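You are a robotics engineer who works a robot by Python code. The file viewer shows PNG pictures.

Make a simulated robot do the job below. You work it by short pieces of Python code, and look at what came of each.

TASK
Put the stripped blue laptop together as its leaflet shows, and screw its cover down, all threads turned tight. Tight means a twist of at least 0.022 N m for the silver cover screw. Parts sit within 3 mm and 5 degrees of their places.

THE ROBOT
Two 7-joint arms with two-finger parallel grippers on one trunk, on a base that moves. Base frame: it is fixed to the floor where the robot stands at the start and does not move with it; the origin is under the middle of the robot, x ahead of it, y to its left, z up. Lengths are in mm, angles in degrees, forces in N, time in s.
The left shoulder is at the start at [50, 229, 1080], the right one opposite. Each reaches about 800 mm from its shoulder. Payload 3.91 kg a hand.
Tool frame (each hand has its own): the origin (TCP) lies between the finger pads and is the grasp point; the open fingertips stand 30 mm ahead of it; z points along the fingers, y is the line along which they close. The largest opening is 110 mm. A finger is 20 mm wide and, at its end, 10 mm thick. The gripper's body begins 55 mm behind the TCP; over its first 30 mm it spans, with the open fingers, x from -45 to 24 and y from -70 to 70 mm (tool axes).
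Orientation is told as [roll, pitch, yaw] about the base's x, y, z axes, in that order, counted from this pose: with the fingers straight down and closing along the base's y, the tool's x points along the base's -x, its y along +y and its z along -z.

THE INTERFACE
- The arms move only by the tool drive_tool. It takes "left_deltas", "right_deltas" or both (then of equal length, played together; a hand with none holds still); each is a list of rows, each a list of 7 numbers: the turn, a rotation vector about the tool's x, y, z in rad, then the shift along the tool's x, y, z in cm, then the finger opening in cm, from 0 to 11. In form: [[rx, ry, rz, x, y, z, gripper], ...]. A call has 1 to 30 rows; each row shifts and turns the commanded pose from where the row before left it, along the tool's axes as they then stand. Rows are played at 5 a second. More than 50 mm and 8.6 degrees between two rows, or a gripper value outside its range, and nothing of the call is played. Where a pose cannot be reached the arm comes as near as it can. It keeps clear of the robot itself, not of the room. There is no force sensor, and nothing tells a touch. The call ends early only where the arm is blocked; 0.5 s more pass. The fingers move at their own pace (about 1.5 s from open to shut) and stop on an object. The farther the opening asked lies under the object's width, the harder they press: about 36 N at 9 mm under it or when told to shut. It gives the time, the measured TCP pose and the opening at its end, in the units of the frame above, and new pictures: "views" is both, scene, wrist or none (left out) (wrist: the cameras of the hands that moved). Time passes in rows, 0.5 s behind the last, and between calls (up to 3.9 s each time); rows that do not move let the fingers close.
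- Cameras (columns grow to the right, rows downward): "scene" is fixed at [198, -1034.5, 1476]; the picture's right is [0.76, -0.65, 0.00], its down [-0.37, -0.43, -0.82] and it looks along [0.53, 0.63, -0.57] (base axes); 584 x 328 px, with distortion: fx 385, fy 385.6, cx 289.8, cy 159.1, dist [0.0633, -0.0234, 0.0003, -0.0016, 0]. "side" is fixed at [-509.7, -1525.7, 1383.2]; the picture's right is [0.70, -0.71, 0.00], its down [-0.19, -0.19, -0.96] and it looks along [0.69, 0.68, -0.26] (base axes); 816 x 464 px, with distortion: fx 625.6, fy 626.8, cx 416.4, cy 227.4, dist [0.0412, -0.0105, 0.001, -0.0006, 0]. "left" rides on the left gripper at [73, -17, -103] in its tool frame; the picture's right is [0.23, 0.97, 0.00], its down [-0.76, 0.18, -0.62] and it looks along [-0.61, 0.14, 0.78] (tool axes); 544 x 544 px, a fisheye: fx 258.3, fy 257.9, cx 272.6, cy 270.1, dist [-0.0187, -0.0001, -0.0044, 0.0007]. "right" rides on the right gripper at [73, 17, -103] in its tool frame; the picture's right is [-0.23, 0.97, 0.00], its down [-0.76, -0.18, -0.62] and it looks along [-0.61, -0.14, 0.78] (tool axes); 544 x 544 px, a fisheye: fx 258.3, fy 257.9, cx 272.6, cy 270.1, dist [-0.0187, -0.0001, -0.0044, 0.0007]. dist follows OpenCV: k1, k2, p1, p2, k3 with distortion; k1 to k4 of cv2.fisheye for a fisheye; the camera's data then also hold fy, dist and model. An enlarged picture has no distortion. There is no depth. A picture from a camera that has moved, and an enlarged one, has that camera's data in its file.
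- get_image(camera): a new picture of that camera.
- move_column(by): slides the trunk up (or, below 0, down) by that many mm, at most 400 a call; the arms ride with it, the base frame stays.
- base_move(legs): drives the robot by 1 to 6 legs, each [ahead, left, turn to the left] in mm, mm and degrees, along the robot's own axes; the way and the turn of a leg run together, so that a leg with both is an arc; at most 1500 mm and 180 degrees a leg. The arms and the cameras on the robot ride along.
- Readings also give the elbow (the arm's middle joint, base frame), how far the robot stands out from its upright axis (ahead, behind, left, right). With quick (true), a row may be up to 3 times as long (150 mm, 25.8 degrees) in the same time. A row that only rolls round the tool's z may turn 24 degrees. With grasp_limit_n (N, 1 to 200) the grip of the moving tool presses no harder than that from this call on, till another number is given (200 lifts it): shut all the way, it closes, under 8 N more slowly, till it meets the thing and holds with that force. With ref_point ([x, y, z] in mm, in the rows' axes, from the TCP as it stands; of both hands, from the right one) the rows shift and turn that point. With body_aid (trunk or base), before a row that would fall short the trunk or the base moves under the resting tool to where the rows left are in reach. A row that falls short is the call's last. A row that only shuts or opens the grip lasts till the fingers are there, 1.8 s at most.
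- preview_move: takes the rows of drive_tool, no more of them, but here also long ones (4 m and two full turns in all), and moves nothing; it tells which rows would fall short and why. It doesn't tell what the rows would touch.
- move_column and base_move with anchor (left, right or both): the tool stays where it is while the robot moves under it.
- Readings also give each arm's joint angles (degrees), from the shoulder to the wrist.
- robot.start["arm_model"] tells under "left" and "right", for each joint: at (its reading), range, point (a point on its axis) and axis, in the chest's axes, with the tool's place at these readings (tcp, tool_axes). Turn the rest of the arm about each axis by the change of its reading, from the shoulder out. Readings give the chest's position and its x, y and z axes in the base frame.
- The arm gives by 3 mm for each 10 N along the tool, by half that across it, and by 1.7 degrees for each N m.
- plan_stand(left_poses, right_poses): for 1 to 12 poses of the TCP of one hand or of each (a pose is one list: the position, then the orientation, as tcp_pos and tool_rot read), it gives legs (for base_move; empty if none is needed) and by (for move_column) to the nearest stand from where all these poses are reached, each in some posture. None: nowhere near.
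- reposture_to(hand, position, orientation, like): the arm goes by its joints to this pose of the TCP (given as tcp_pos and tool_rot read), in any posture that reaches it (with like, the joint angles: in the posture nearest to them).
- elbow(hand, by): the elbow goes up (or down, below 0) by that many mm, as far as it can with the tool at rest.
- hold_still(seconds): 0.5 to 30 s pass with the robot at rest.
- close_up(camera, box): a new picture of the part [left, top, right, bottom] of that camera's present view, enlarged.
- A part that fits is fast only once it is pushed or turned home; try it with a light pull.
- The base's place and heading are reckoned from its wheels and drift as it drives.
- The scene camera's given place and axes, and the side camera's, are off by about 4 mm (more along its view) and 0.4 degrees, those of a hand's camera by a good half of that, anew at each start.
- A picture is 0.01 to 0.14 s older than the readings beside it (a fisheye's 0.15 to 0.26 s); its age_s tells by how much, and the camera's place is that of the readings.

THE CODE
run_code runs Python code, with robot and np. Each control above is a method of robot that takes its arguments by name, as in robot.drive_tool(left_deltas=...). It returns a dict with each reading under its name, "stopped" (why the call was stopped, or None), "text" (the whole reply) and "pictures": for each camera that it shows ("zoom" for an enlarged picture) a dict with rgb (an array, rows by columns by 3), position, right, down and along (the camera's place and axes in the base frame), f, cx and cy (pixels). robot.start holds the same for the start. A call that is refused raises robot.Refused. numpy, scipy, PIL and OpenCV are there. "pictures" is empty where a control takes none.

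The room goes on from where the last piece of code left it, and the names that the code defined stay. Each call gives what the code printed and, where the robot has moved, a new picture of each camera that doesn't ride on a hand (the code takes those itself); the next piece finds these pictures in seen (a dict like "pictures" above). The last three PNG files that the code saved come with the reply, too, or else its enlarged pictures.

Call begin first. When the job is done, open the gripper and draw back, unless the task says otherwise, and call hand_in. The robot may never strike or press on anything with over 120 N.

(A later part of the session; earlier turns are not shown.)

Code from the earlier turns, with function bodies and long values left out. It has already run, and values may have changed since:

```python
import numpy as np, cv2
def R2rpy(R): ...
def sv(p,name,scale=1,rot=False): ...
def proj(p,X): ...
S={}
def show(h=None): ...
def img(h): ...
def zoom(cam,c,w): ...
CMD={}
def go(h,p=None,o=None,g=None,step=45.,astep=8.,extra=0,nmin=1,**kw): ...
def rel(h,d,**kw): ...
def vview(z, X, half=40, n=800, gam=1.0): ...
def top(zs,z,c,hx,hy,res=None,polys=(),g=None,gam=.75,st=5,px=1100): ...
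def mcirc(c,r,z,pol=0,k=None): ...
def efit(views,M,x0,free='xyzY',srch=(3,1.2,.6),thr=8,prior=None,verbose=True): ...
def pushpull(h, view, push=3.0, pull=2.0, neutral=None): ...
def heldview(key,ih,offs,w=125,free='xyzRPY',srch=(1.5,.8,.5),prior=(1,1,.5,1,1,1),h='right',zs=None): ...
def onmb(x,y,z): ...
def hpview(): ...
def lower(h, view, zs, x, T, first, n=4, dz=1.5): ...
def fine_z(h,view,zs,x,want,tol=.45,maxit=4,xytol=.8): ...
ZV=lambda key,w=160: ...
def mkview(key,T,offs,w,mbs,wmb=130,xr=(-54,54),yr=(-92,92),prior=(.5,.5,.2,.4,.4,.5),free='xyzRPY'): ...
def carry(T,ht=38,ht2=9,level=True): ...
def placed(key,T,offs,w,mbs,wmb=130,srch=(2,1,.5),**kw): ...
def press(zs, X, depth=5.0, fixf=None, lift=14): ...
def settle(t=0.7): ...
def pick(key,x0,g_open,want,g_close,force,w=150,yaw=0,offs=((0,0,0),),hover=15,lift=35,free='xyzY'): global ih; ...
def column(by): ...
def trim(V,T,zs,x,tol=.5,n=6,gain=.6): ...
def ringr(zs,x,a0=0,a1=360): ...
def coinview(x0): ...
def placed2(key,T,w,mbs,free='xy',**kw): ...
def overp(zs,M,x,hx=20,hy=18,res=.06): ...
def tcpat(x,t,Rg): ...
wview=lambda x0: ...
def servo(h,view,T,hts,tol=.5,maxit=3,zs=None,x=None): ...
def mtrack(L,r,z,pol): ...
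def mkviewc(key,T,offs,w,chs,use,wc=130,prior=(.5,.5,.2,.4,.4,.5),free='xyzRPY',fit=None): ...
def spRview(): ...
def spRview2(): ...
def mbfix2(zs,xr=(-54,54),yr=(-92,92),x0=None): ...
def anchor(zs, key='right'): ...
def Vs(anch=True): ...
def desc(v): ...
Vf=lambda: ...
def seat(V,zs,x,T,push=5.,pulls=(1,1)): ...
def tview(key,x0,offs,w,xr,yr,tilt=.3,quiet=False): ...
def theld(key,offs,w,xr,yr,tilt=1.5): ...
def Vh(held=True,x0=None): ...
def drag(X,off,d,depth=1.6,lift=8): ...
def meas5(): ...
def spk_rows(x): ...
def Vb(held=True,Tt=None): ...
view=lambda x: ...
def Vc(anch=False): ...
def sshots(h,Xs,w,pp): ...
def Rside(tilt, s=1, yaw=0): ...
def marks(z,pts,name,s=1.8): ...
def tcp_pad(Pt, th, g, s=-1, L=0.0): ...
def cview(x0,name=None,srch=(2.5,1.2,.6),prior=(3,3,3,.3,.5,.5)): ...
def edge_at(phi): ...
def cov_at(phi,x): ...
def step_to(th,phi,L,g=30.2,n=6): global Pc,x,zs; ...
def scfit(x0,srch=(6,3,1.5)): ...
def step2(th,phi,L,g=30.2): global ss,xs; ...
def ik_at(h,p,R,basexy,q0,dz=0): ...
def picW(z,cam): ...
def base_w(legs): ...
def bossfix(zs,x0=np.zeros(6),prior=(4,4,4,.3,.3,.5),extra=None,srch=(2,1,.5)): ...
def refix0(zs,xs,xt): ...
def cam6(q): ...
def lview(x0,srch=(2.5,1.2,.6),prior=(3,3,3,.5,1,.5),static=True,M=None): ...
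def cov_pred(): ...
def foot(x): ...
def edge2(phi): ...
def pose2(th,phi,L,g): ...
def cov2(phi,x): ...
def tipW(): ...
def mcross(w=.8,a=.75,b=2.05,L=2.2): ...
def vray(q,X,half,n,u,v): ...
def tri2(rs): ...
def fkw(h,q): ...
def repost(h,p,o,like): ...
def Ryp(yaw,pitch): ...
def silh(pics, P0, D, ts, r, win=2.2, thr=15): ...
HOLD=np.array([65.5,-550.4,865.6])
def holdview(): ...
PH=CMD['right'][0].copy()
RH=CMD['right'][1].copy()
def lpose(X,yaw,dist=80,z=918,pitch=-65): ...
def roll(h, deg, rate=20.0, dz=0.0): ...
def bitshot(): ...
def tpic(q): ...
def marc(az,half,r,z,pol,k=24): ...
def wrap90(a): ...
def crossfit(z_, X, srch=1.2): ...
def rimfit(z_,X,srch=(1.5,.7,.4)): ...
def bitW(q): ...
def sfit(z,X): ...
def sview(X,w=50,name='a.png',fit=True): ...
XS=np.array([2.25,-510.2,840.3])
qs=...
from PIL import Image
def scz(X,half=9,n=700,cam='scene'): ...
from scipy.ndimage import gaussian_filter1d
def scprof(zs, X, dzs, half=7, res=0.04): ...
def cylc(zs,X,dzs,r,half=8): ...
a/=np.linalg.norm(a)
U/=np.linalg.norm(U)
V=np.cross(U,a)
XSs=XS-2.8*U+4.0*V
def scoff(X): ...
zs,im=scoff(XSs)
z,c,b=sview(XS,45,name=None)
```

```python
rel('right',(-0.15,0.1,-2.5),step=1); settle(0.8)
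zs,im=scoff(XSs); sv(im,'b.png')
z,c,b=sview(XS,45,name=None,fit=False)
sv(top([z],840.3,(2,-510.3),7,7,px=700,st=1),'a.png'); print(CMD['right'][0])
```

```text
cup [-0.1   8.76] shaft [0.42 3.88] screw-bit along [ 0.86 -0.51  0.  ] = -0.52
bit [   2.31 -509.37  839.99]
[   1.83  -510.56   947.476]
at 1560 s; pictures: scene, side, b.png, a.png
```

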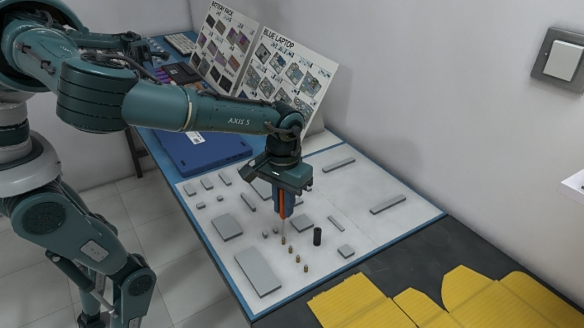

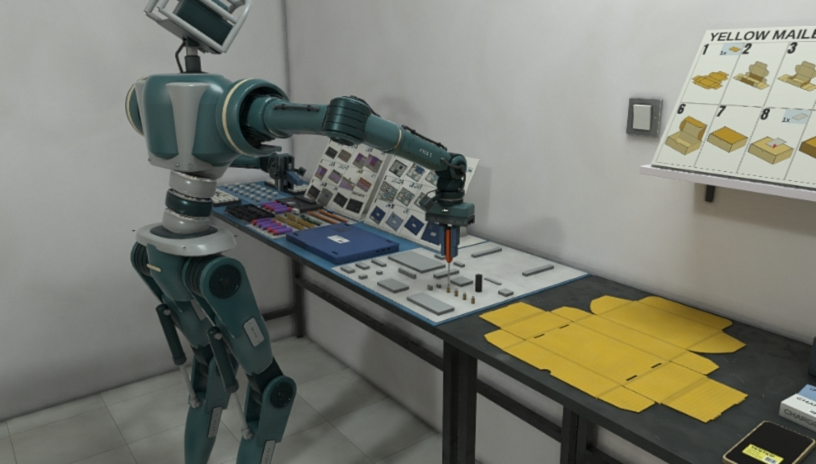

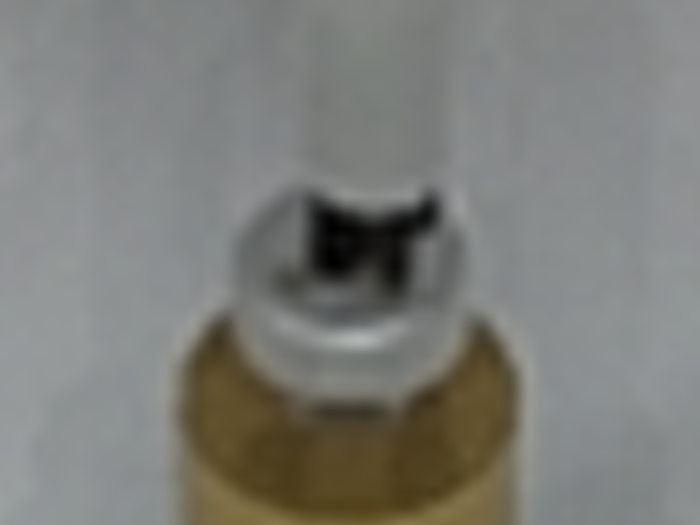

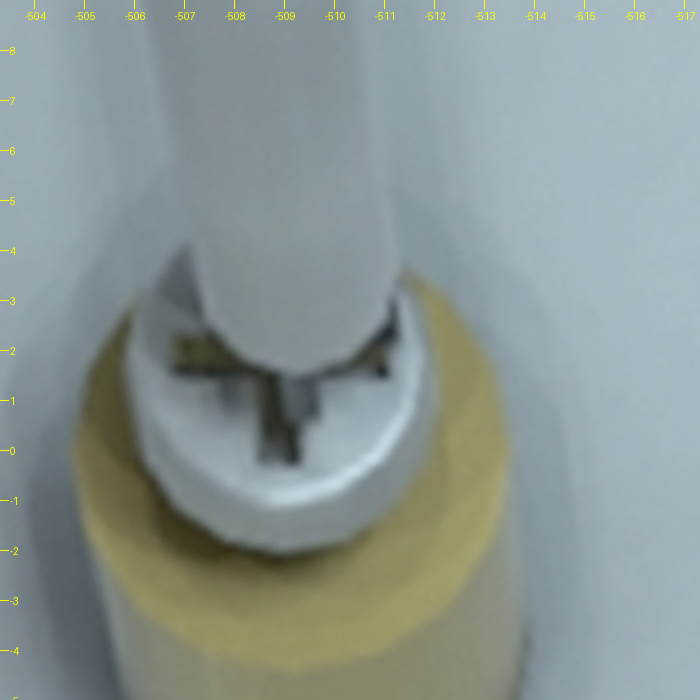

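```python
rel('right',(0,0.5,-0.8),step=0.3); settle(0.8)
zs,im=scoff(XSs); sv(im,'b.png')
z,c,b=sview(XS,45,name=None,fit=False)
sv(top([z],840.3,(2,-510.3),7,7,px=700,st=1),'a.png'); print(CMD['right'][0])
```

```text
cup [-0.08  8.72] shaft [-0.48  3.84] screw-bit along [ 0.86 -0.51  0.  ] = 0.4
bit [   1.15 -509.92  839.07]
[   1.83  -510.06   946.676]
at 1561 s; pictures: scene, side, b.png, a.png
```

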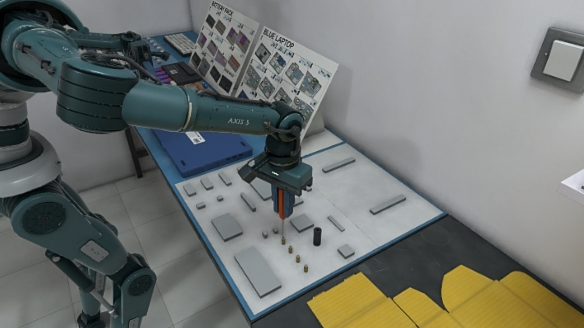

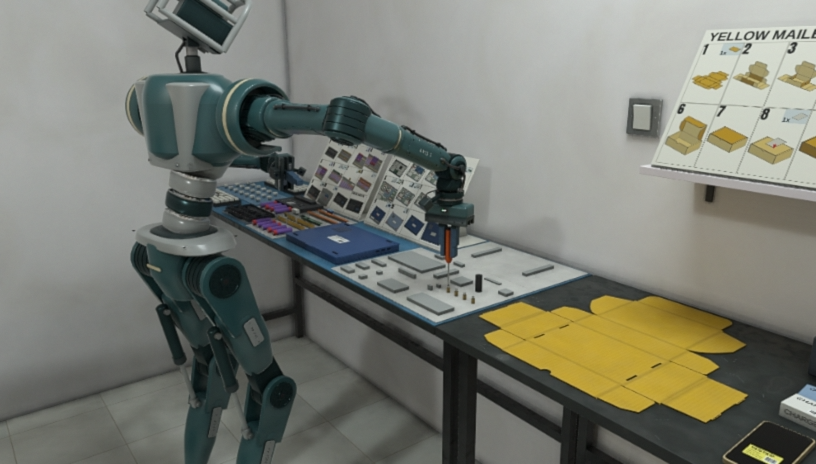

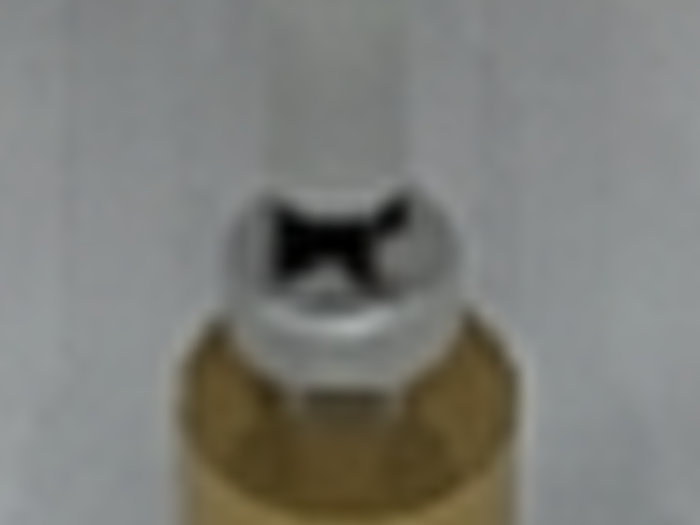

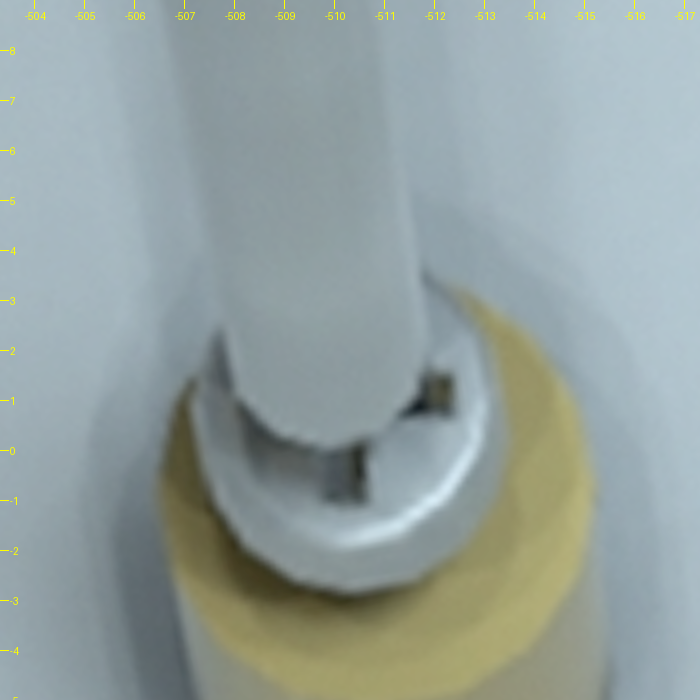

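```python
rel('right',(0.1,-0.1,-1.3),step=0.5); settle(0.8)
zs,im=scoff(XSs); sv(im,'b.png')
z,c,b=sview(XS,45,name=None,fit=False)
sv(top([z],840.3,(2,-510.3),7,7,px=700,st=1),'a.png'); print(CMD['right'][0])
```

```text
cup [-0.08  8.72] shaft [-0.48  3.84] screw-bit along [ 0.86 -0.51  0.  ] = 0.4
bit [   1.03 -510.14  838.78]
[   1.93  -510.16   945.376]
at 1563 s; pictures: scene, side, b.png, a.png
```

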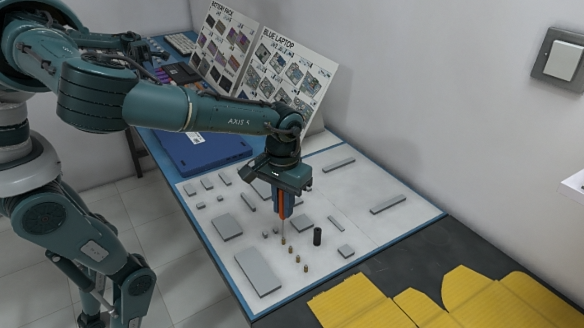

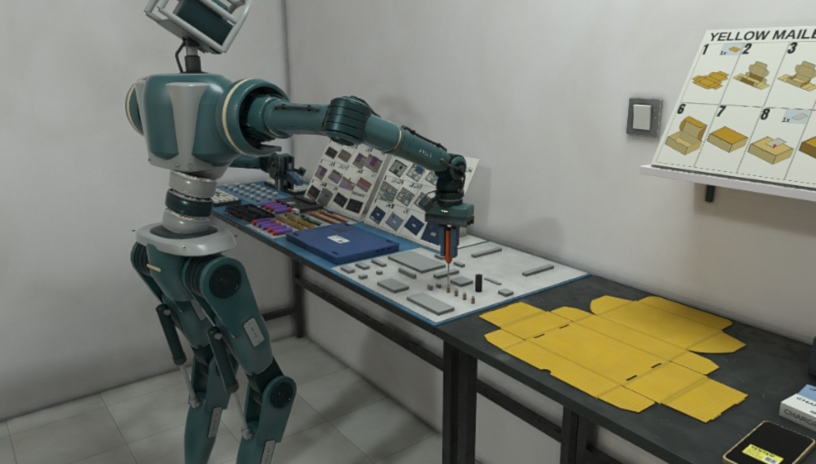

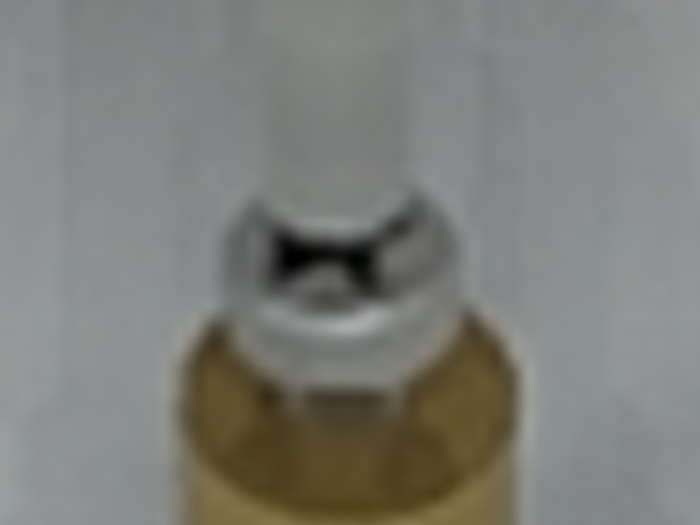

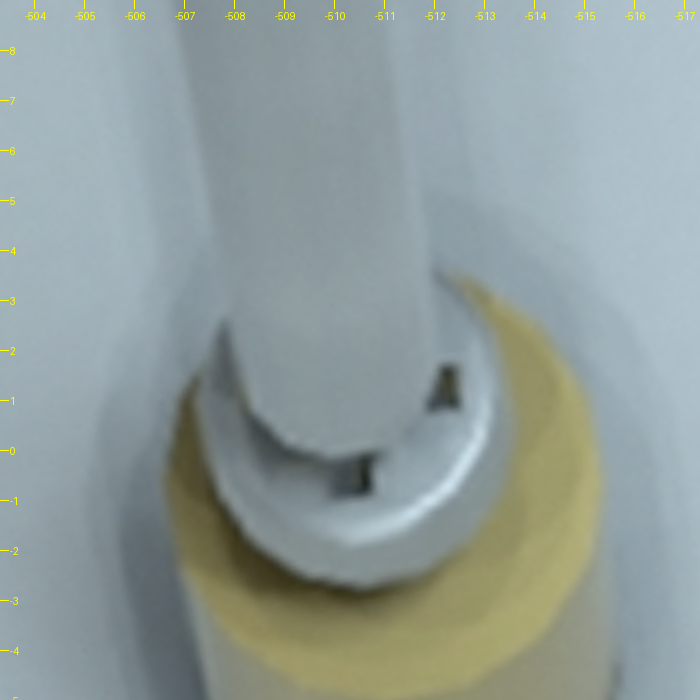

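```python
rel('right',(0,0,-1.2),step=0.5); settle(0.8)
zs,im=scoff(XSs); sv(im,'b.png')
z,c,b=sview(XS,45,name=None,fit=False)
sv(top([z],840.3,(2,-510.3),7,7,px=700,st=1),'a.png'); print(CMD['right'][0])
```

```text
cup [-0.08  8.72] shaft [-0.44  3.92] screw-bit along [ 0.86 -0.51  0.  ] = 0.36
bit [   0.96 -510.43  838.78]
[   1.93  -510.16   944.176]
at 1565 s; pictures: scene, side, b.png, a.png
```

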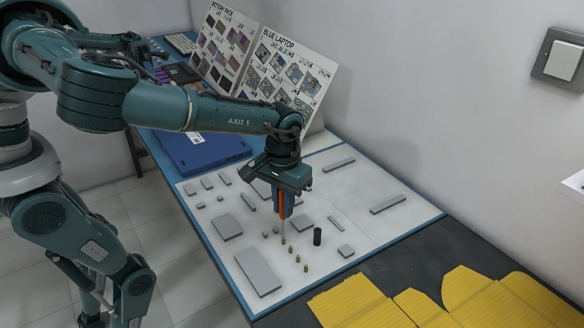

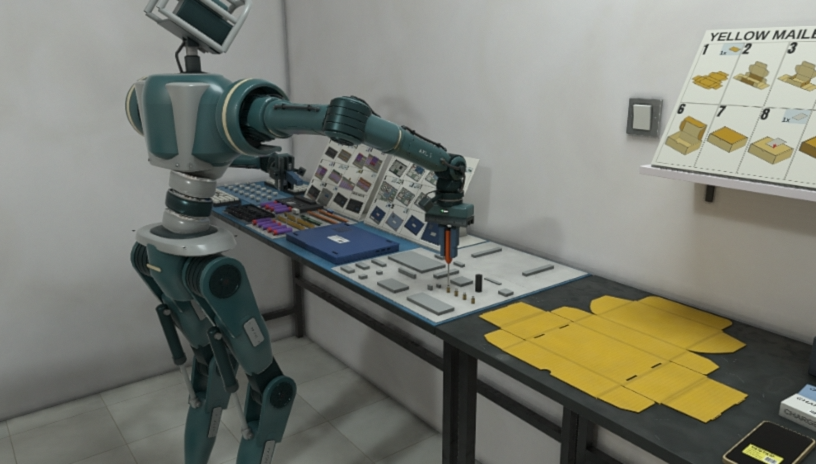

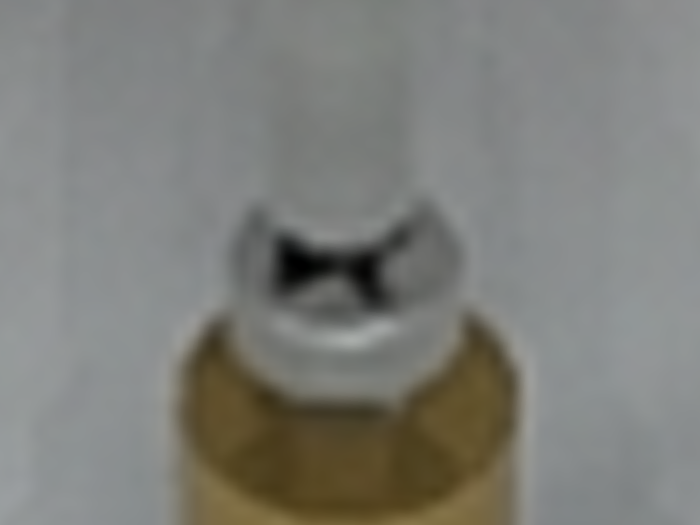

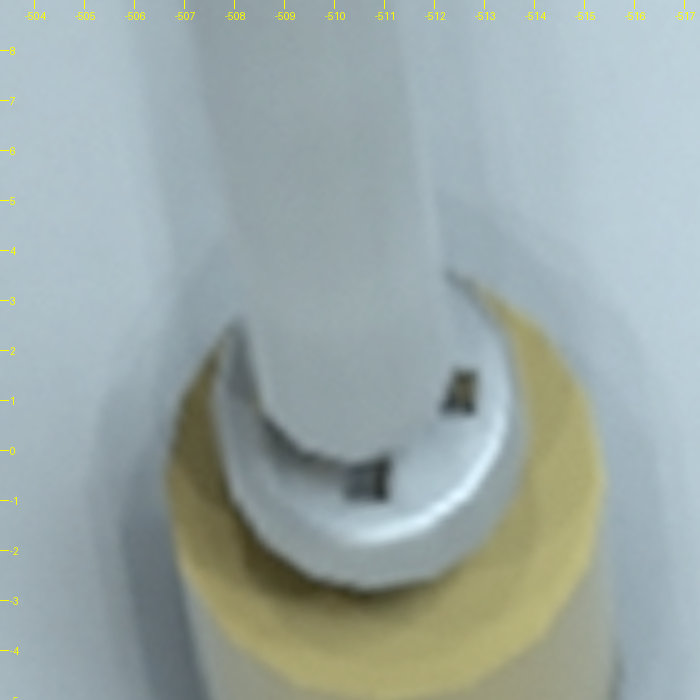

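```python
rel('right',(0,0,5),step=1); settle(0.8)
zs,im=scoff(XSs); sv(im,'b.png')
z,c,b=sview(XS,45,name=None,fit=False)
sv(top([z],840.3,(2,-510.3),7,7,px=700,st=1),'a.png'); print(CMD['right'][0])
```

```text
cup [-0.06  8.76] shaft [-0.3  3.8] screw-bit along [ 0.86 -0.51  0.  ] = 0.24
bit [   2.87 -509.86  841.38]
[   1.93  -510.16   949.176]
at 1566 s; pictures: scene, side, b.png, a.png
```

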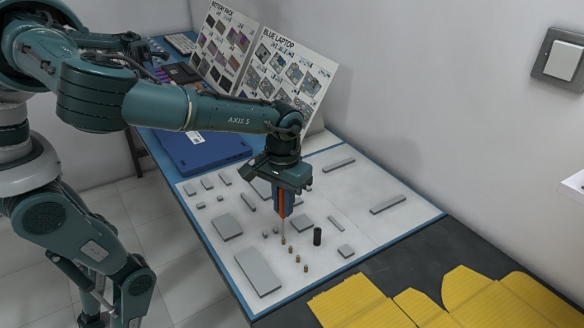

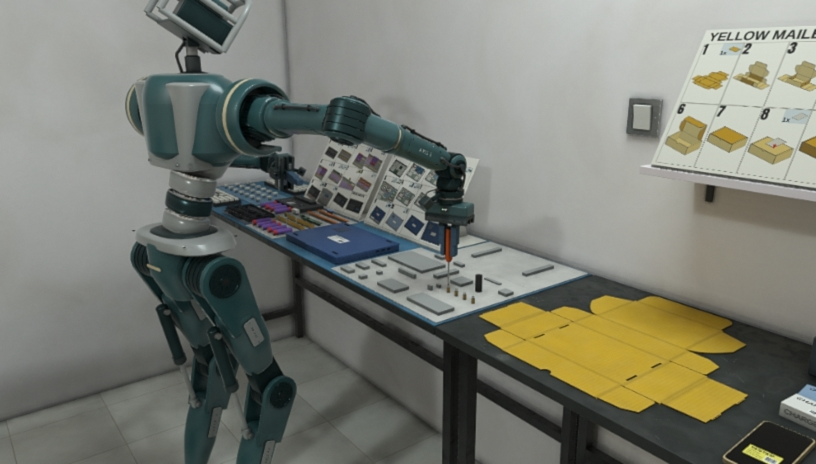

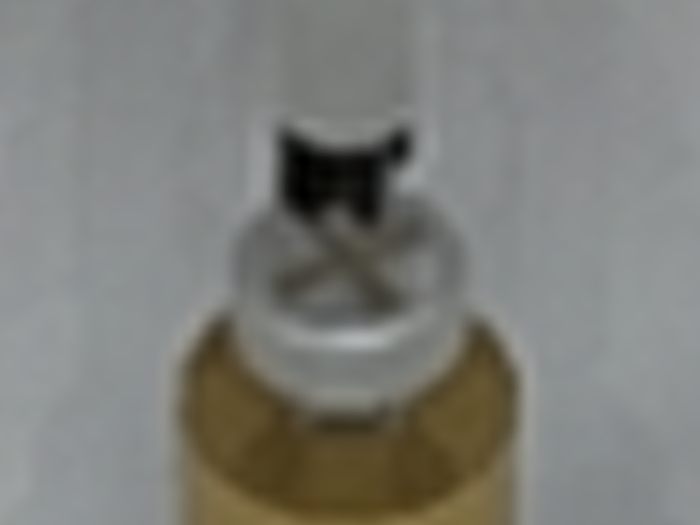

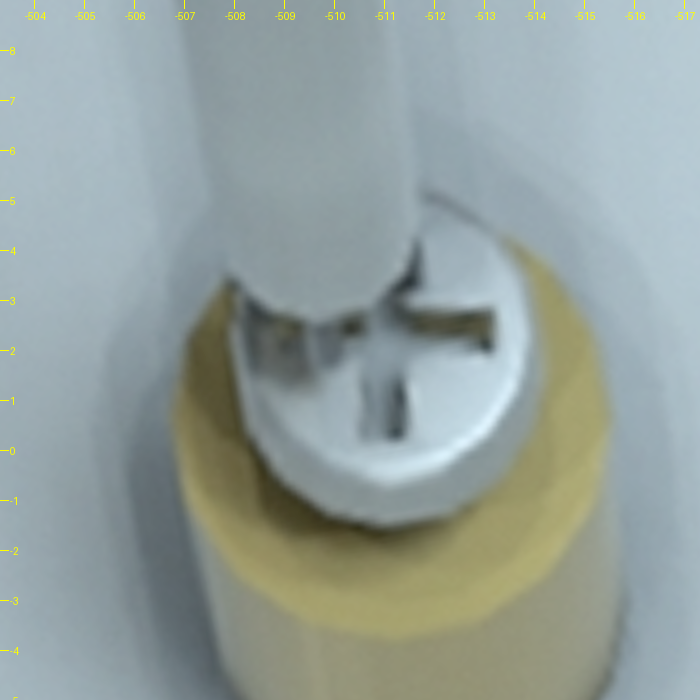

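```python
rel('right',(-0.1,-0.7,0),step=1); settle(0.8)
zs,im=scoff(XSs); sv(im,'b.png')
z,c,b=sview(XS,45,name=None)
sv(top([z],840.3,(2,-510.3),7,7,px=700,st=1),'a.png'); print(CMD['right'][0]); print(S['right_joints'] if 'right_joints' in S else [k for k in S])
```

```text
cup [-0.1   8.76] shaft [-0.42  3.88] screw-bit along [ 0.86 -0.51  0.  ] = 0.32
cross [   1.04 -509.29  840.3 ] ang 7.5249066838323575 bit [   0.82 -509.14  842.63] d [ 0.22 -0.15 -2.33]
[   1.83  -510.86   949.176]
['stopped', 'time', 'left_tcp_pos', 'left_tool_rot', 'left_opening', 'left_joint angles', 'left_elbow', 'right_tcp_pos', 'right_tool_rot', 'right_opening', 'right_joint angles', 'right_elbow', 'trunk travel left (down, up)', 'robot x, y, heading', 'stands out', 'chest position', 'chest axes', 'arm_model', "left joints allow a turn about the tool's z of", 'left hand out of reach, approached as far as the arm can', 'right hand out of reach, approached as far as the arm can', "right joints allow a turn about the tool's z of"]
at 1568 s; pictures: scene, side, b.png, a.png
```

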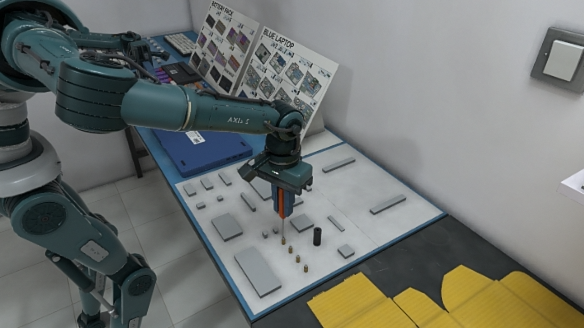

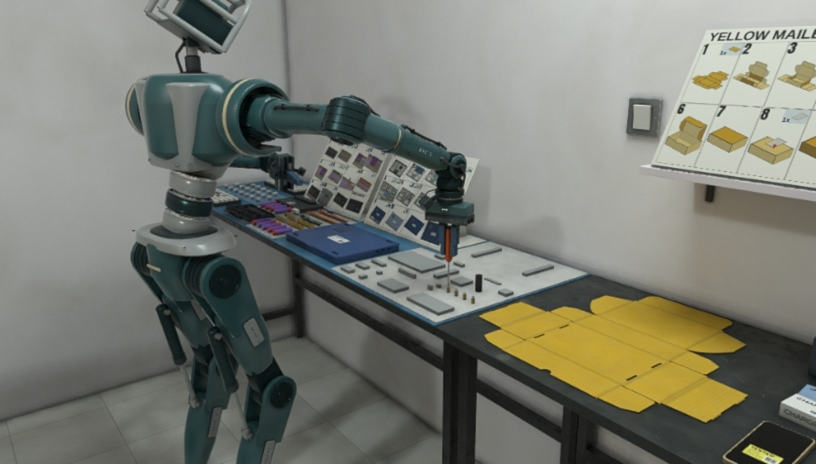

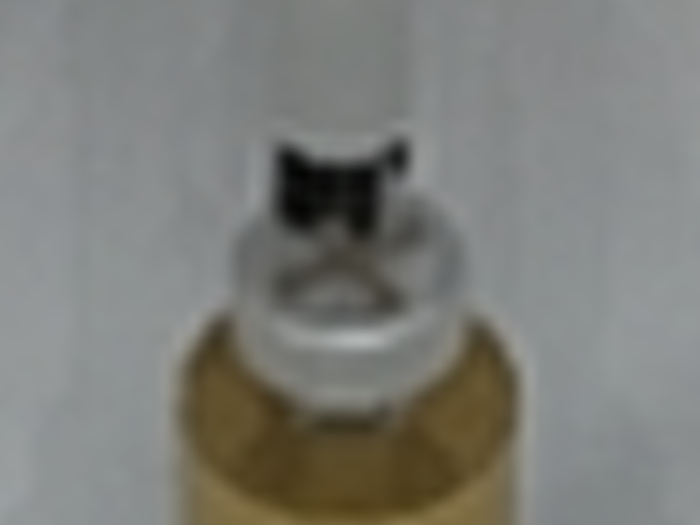

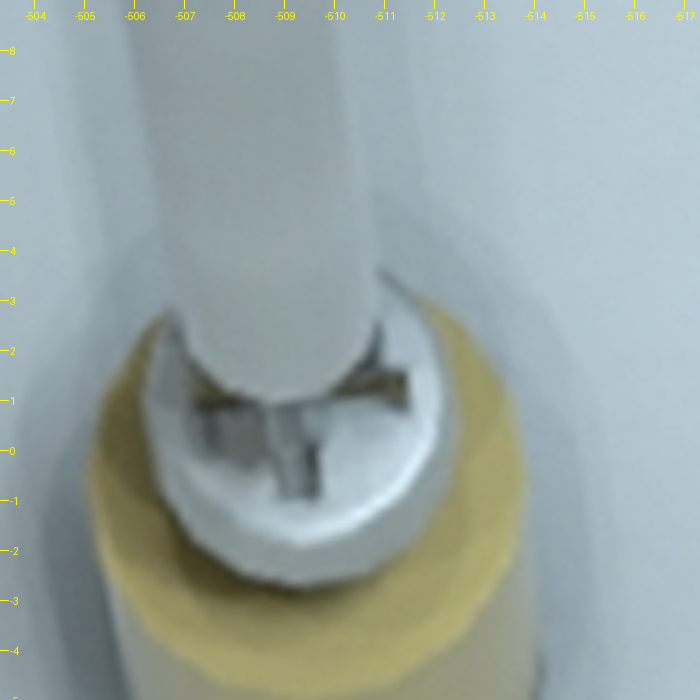

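```python
ims=[]
for dz in [-2,-1.5,-1.5,1.5,1,1,1]:
    rel('right',(0.02,-0.02,dz),step=0.7); settle(0.7)
    zs,im=scoff(XSs); ims.append(cv2.resize(np.array(im),(350,262)))
ims.append(ims[-1]*0)
Image.fromarray(np.vstack([np.hstack(ims[:4]),np.hstack(ims[4:])])).save('b.png')
z,c,b=sview(XS,45,name=None)
```

```text
cup [-0.1   8.76] shaft [0.98 3.48] screw-bit along [ 0.86 -0.51  0.  ] = -1.08
cup [-0.08  8.72] shaft [-0.58  3.8 ] screw-bit along [ 0.86 -0.51  0.  ] = 0.5
cup [-0.08  8.72] shaft [0.46 3.48] screw-bit along [ 0.86 -0.51  0.  ] = -0.54
cup [-0.1   8.76] shaft [0.38 3.48] screw-bit along [ 0.86 -0.51  0.  ] = -0.48
cup [-0.08  8.72] shaft [0.42 3.48] screw-bit along [ 0.86 -0.51  0.  ] = -0.5
cup [-0.08  8.72] shaft [0.42 3.48] screw-bit along [ 0.86 -0.51  0.  ] = -0.5
cup [-0.1   8.76] shaft [0.42 3.48] screw-bit along [ 0.86 -0.51  0.  ] = -0.52
cross [   0.86 -509.03  840.3 ] ang -39.910431370596456 bit [   1.52 -510.26  840.54] d [-0.65  1.23 -0.24]
at 1578 s; pictures: scene, side, b.png
```

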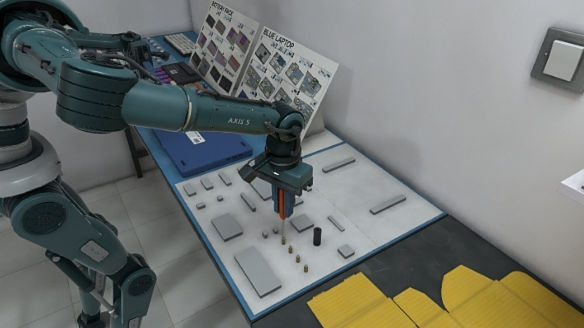

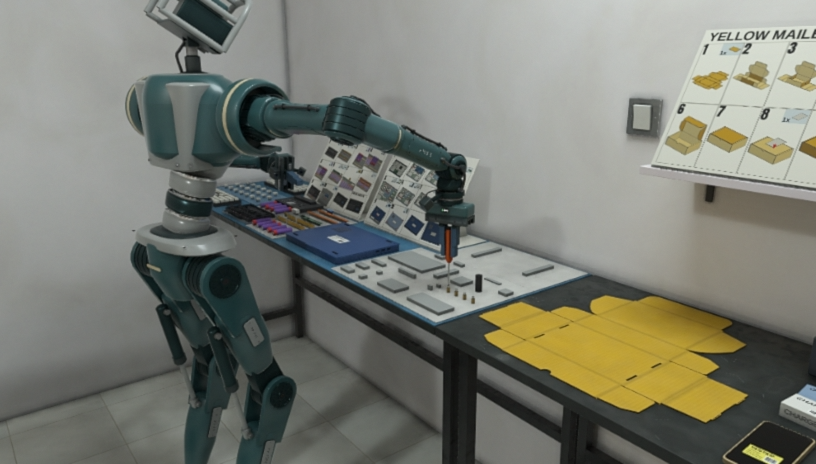

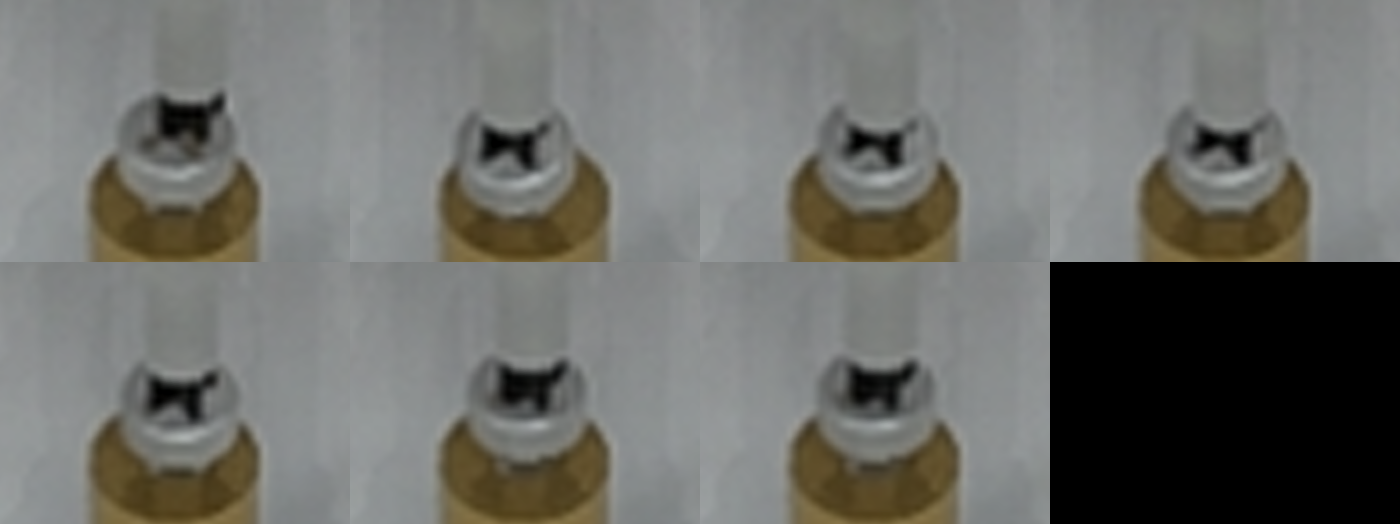

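```python
rel('right',(0,0,3),step=1); settle(0.7)
zs,im1=scoff(XSs)
rel('right',(0,0,12),step=4); settle(0.7)
zs,im2=scoff(XSs)
Image.fromarray(np.hstack([np.array(im1),np.array(im2)])).save('b.png')
z,c,b=sview(XS,45,name='a.png')
```

```text
cup [-0.1   8.76] shaft [-0.8   3.92] screw-bit along [ 0.86 -0.51  0.  ] = 0.7
cup [-0.1   8.76] shaft [-0.1   3.48] screw-bit along [ 0.86 -0.51  0.  ] = 0.0
cross [   1.65 -510.86  840.3 ] ang -0.8842323848326296 bit [   1.26 -511.06  855.92] d [  0.39   0.2  -15.62]
at 1581 s; pictures: scene, side, b.png, a.png
```

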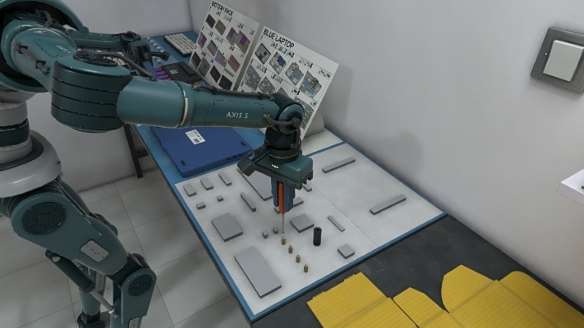

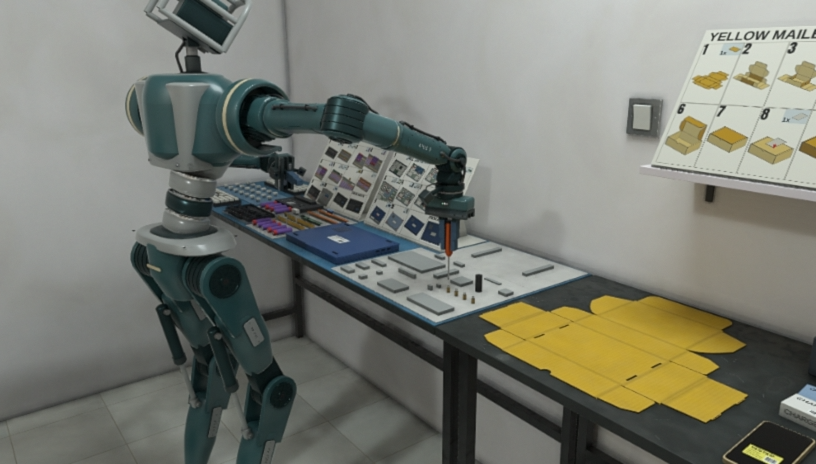

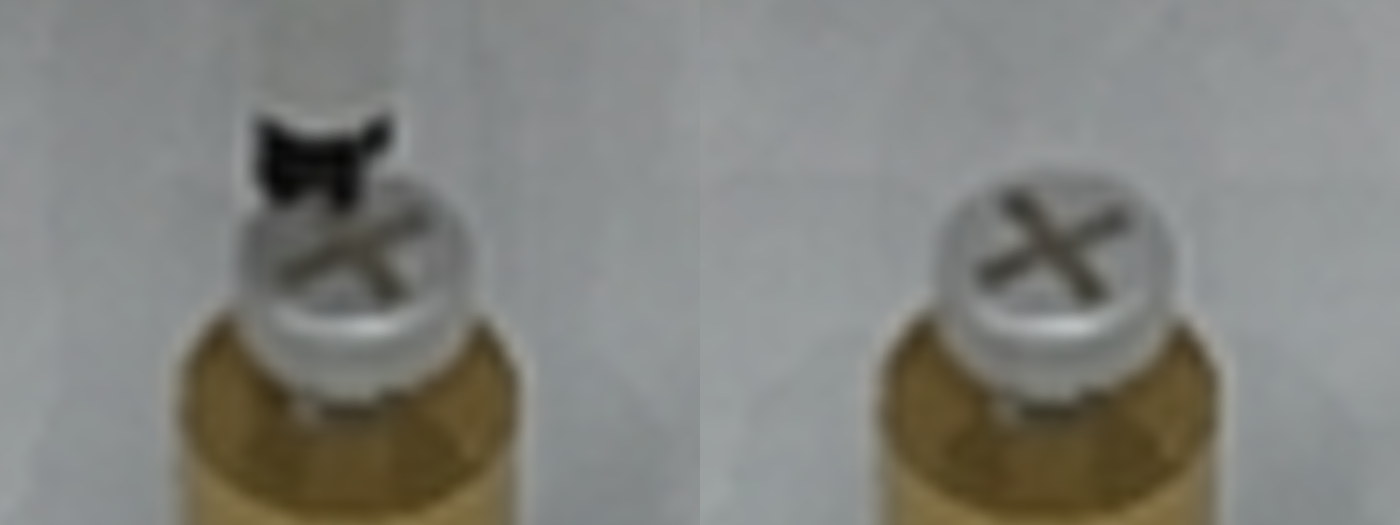

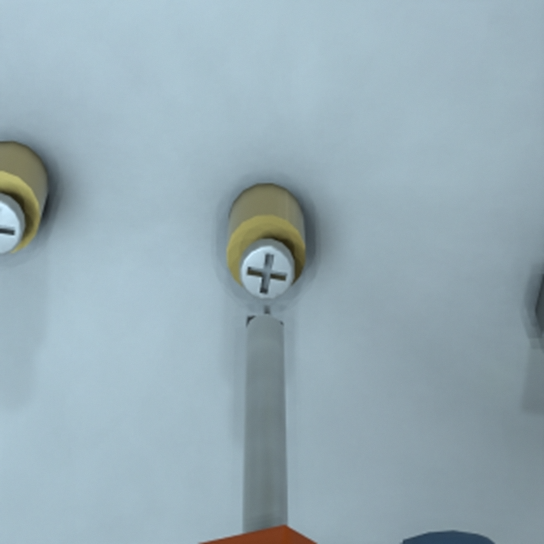

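```python
print(S['right_joint angles'], PH, R2rpy(RH) if np.ndim(RH)==2 else RH, HOLD)
go('right',(2,-511,990),step=15)
go('right',(PH[0],PH[1],990),RH,step=15,astep=8); settle(0.8); show('right')
q=img('right'); z=zoom('right',proj(q,HOLD),60); sv(z['rgb'],'a.png')
try: print(holdview())
except Exception as e: print('err',e)
print(bitW(q))
```

```text
[61.8, 99.7, -83.4, 91.1, 94.5, -68.8, -18.0] [  65.133 -550.474  930.   ] [ -0.038  -0.153 -66.748] [  65.5 -550.4  865.6]
right [  63.3 -551.   990.4] [  0.1   0.1 -66.6] open 16.2 J [ 63  89 -74  70  94 -80  60] elb z 1234 t 1586.9
tip in tool [ -0.64  -0.16 162.89] tcp z 991.2 [  0.11   0.11 -66.49]
({'position': array([  50.647, -476.347, 1096.555]), 'right': array([0.984, 0.179, 0.   ]), 'down': array([ 0.14 , -0.772,  0.62 ]), 'along': array([ 0.111, -0.61 , -0.785]), 'f': 2029.3, 'cx': 259.8, 'cy': 1031.3, 'age_s': 0.196, 'rgb': array([[[158, 182, 192],
        [157, 180, 191],
        [158, 182, 192],
        ...,
        [146, 166, 174],
        [146, 165, 174],
        [146, 166, 175]],

       [[157, 180, 191],
        [157, 181, 192],
        [157, 180, 191],
        ...,
        [147, 167, 176],
        [146, 166, 175],
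        [145, 166, 175]],

       [[157, 179, 191],
        [157, 180, 191],
        [157, 180, 191],
        ...,
        [147, 167, 176],
        [146, 167, 176],
        [146, 167, 177]],

       ...,

       [[172, 198, 210],
        [172, 197, 209],
        [174, 198, 210],
        ...,
        [ 26,  32,  34],
        [ 25,  31,  33],
        [ 25,  30,  32]],

       [[172, 198, 209],
        [172, 197, 209],
        [174, 198, 210],
        ...,
        [ 30,  36,  39],
        [ 29,  35,  37],
        [ 28,  35,  36]],

       [[173, 198, 210],
        [172, 197, 209],
        [173, 198, 211],
        ...,
        [ 32,  38,  41],
        [ 32,  38,  41],
        [ 32,  38,  41]]], shape=(544, 544, 3), dtype=uint8), 'cam': 'right', 'tcp': (array([  64.516, -550.011,  991.223]), array([[-0.399,  0.917,  0.001],
       [ 0.917,  0.399,  0.003],
       [ 0.002,  0.002, -1.   ]]))}, array([ 0.105, -0.647, -0.002]))
[  64.368 -549.572  884.223]
at 1587 s; pictures: scene, side, a.png
```

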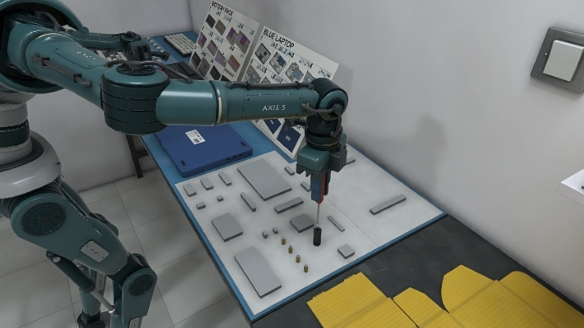

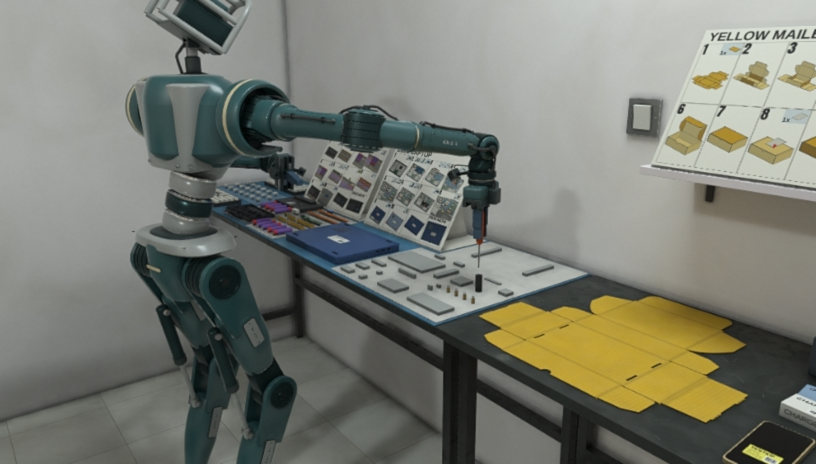

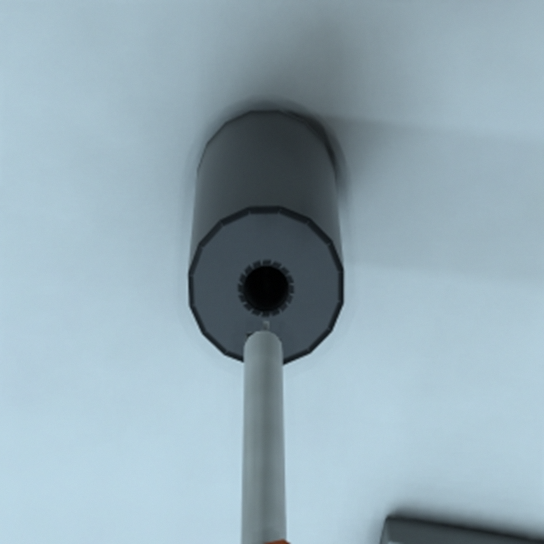

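```python
rel('right',(0.2,-0.7,-15),step=5); settle(0.8)
def hview():
    q=img('right'); z=zoom('right',proj(q,HOLD),45)
    x=efit([z],mcirc((0,0),8.7,0,0),np.r_[HOLD,0,0,0],'xy',srch=(2.5,1,0.5),verbose=False) if False else None
    b=bitW(z); print('bit',b.round(2))
    return z,b
z,b=hview()
sv(top([z],865.6,HOLD[:2],11,11,px=700,st=1),'a.png')
zs,im=scz(HOLD+(XSs-XS),half=14); sv(im,'b.png')
```

```text
bit [  65.65 -550.17  867.91]
at 1589 s; pictures: scene, side, a.png, b.png
```

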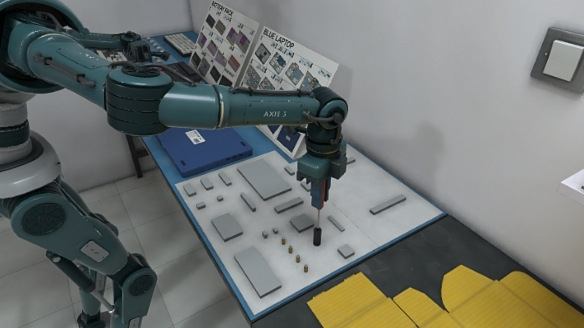

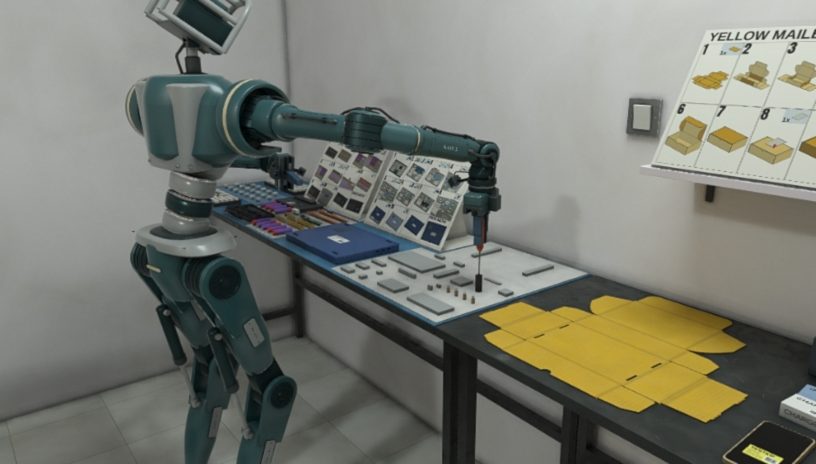

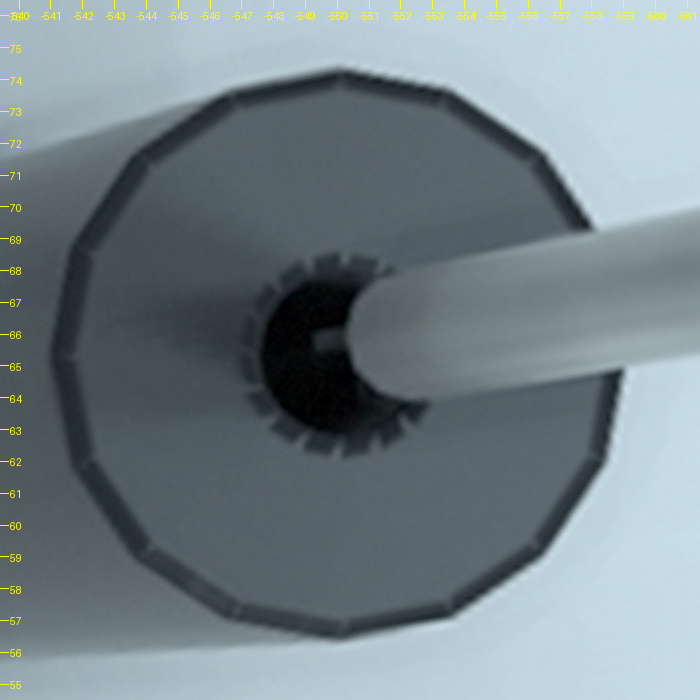

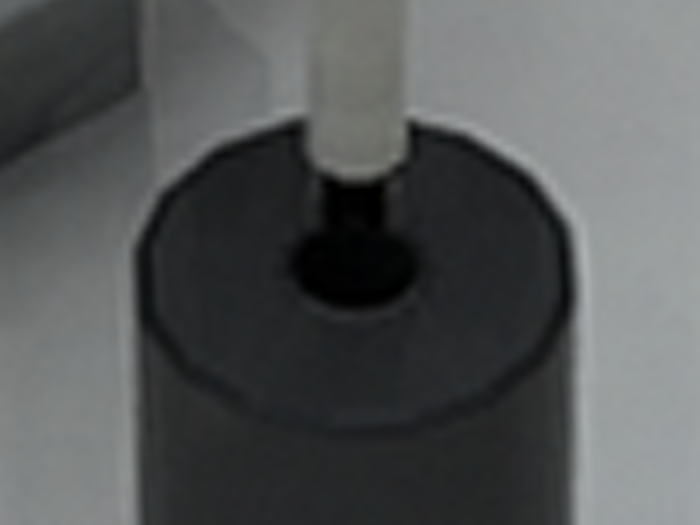

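```python
rel('right',(-0.2,0,-5),step=1); settle(0.6); show('right')
rel('right',(0,0,-5),step=1.5); settle(0.6); show('right')
z,b=hview()
zs,im=scz(HOLD+(XSs-XS),half=14); sv(im,'b.png'); print(CMD['right'][0])
```

```text
right [  66.3 -551.3  969.5] [  0.1   0.1 -66.6] open 16.2 J [ 61  88 -75  68  94 -76  60] elb z 1227 t 1591.1
right [  65.7 -551.9  967.4] [  0.1   0.4 -66.5] open 16.2 J [ 61  87 -75  68  95 -76  60] elb z 1229 t 1592.6
bit [  66.85 -549.56  860.62]
[  65.133 -551.174  965.   ]
at 1593 s; pictures: scene, side, b.png
```

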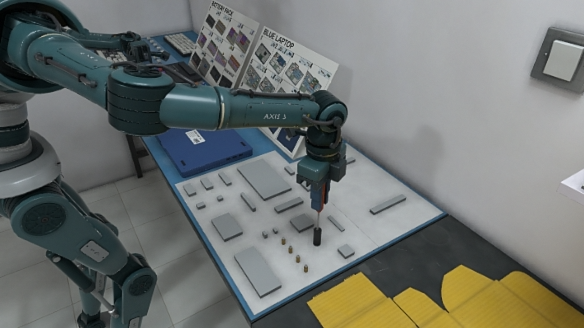

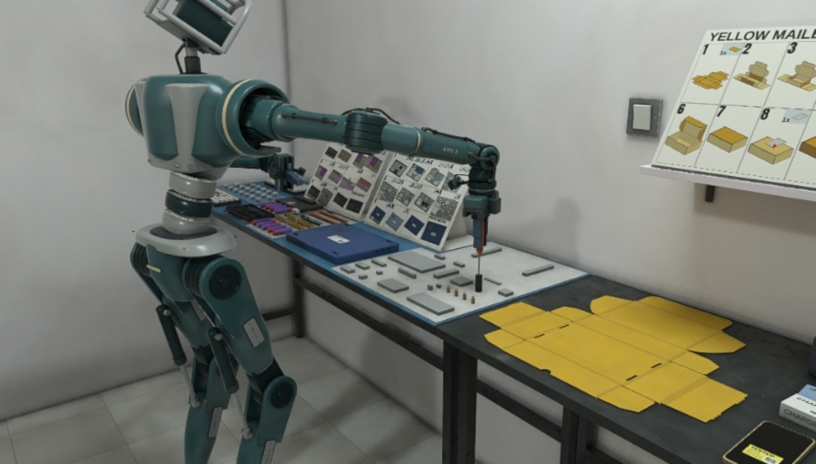

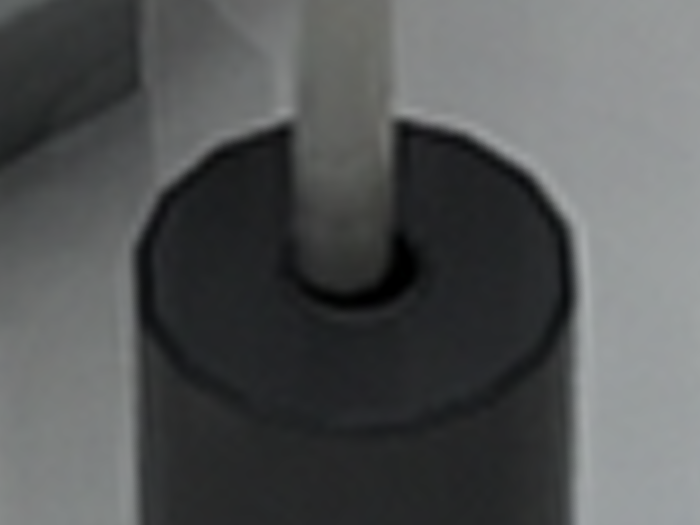

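```python
sv(top([z],865.6,HOLD[:2],11,11,px=700,st=1),'a.png')
rel('right',(0.0,0,2),step=1); rel('right',(0.45,-0.25,0),step=1); rel('right',(0,0,-2),step=0.7); settle(0.6); show('right')
z,b=hview()
sv(top([z],865.6,HOLD[:2],11,11,px=700,st=1),'c.png')
zs,im=scz(HOLD+(XSs-XS),half=14); sv(im,'b.png'); print(CMD['right'][0])
```

```text
right [  65.4 -551.7  967.5] [  0.    0.  -66.5] open 16.2 J [ 60  88 -75  68  95 -76  60] elb z 1227 t 1594.7
bit [  66.41 -551.02  860.83]
[  65.583 -551.424  965.   ]
at 1595 s; pictures: scene, side, a.png, c.png, b.png
```

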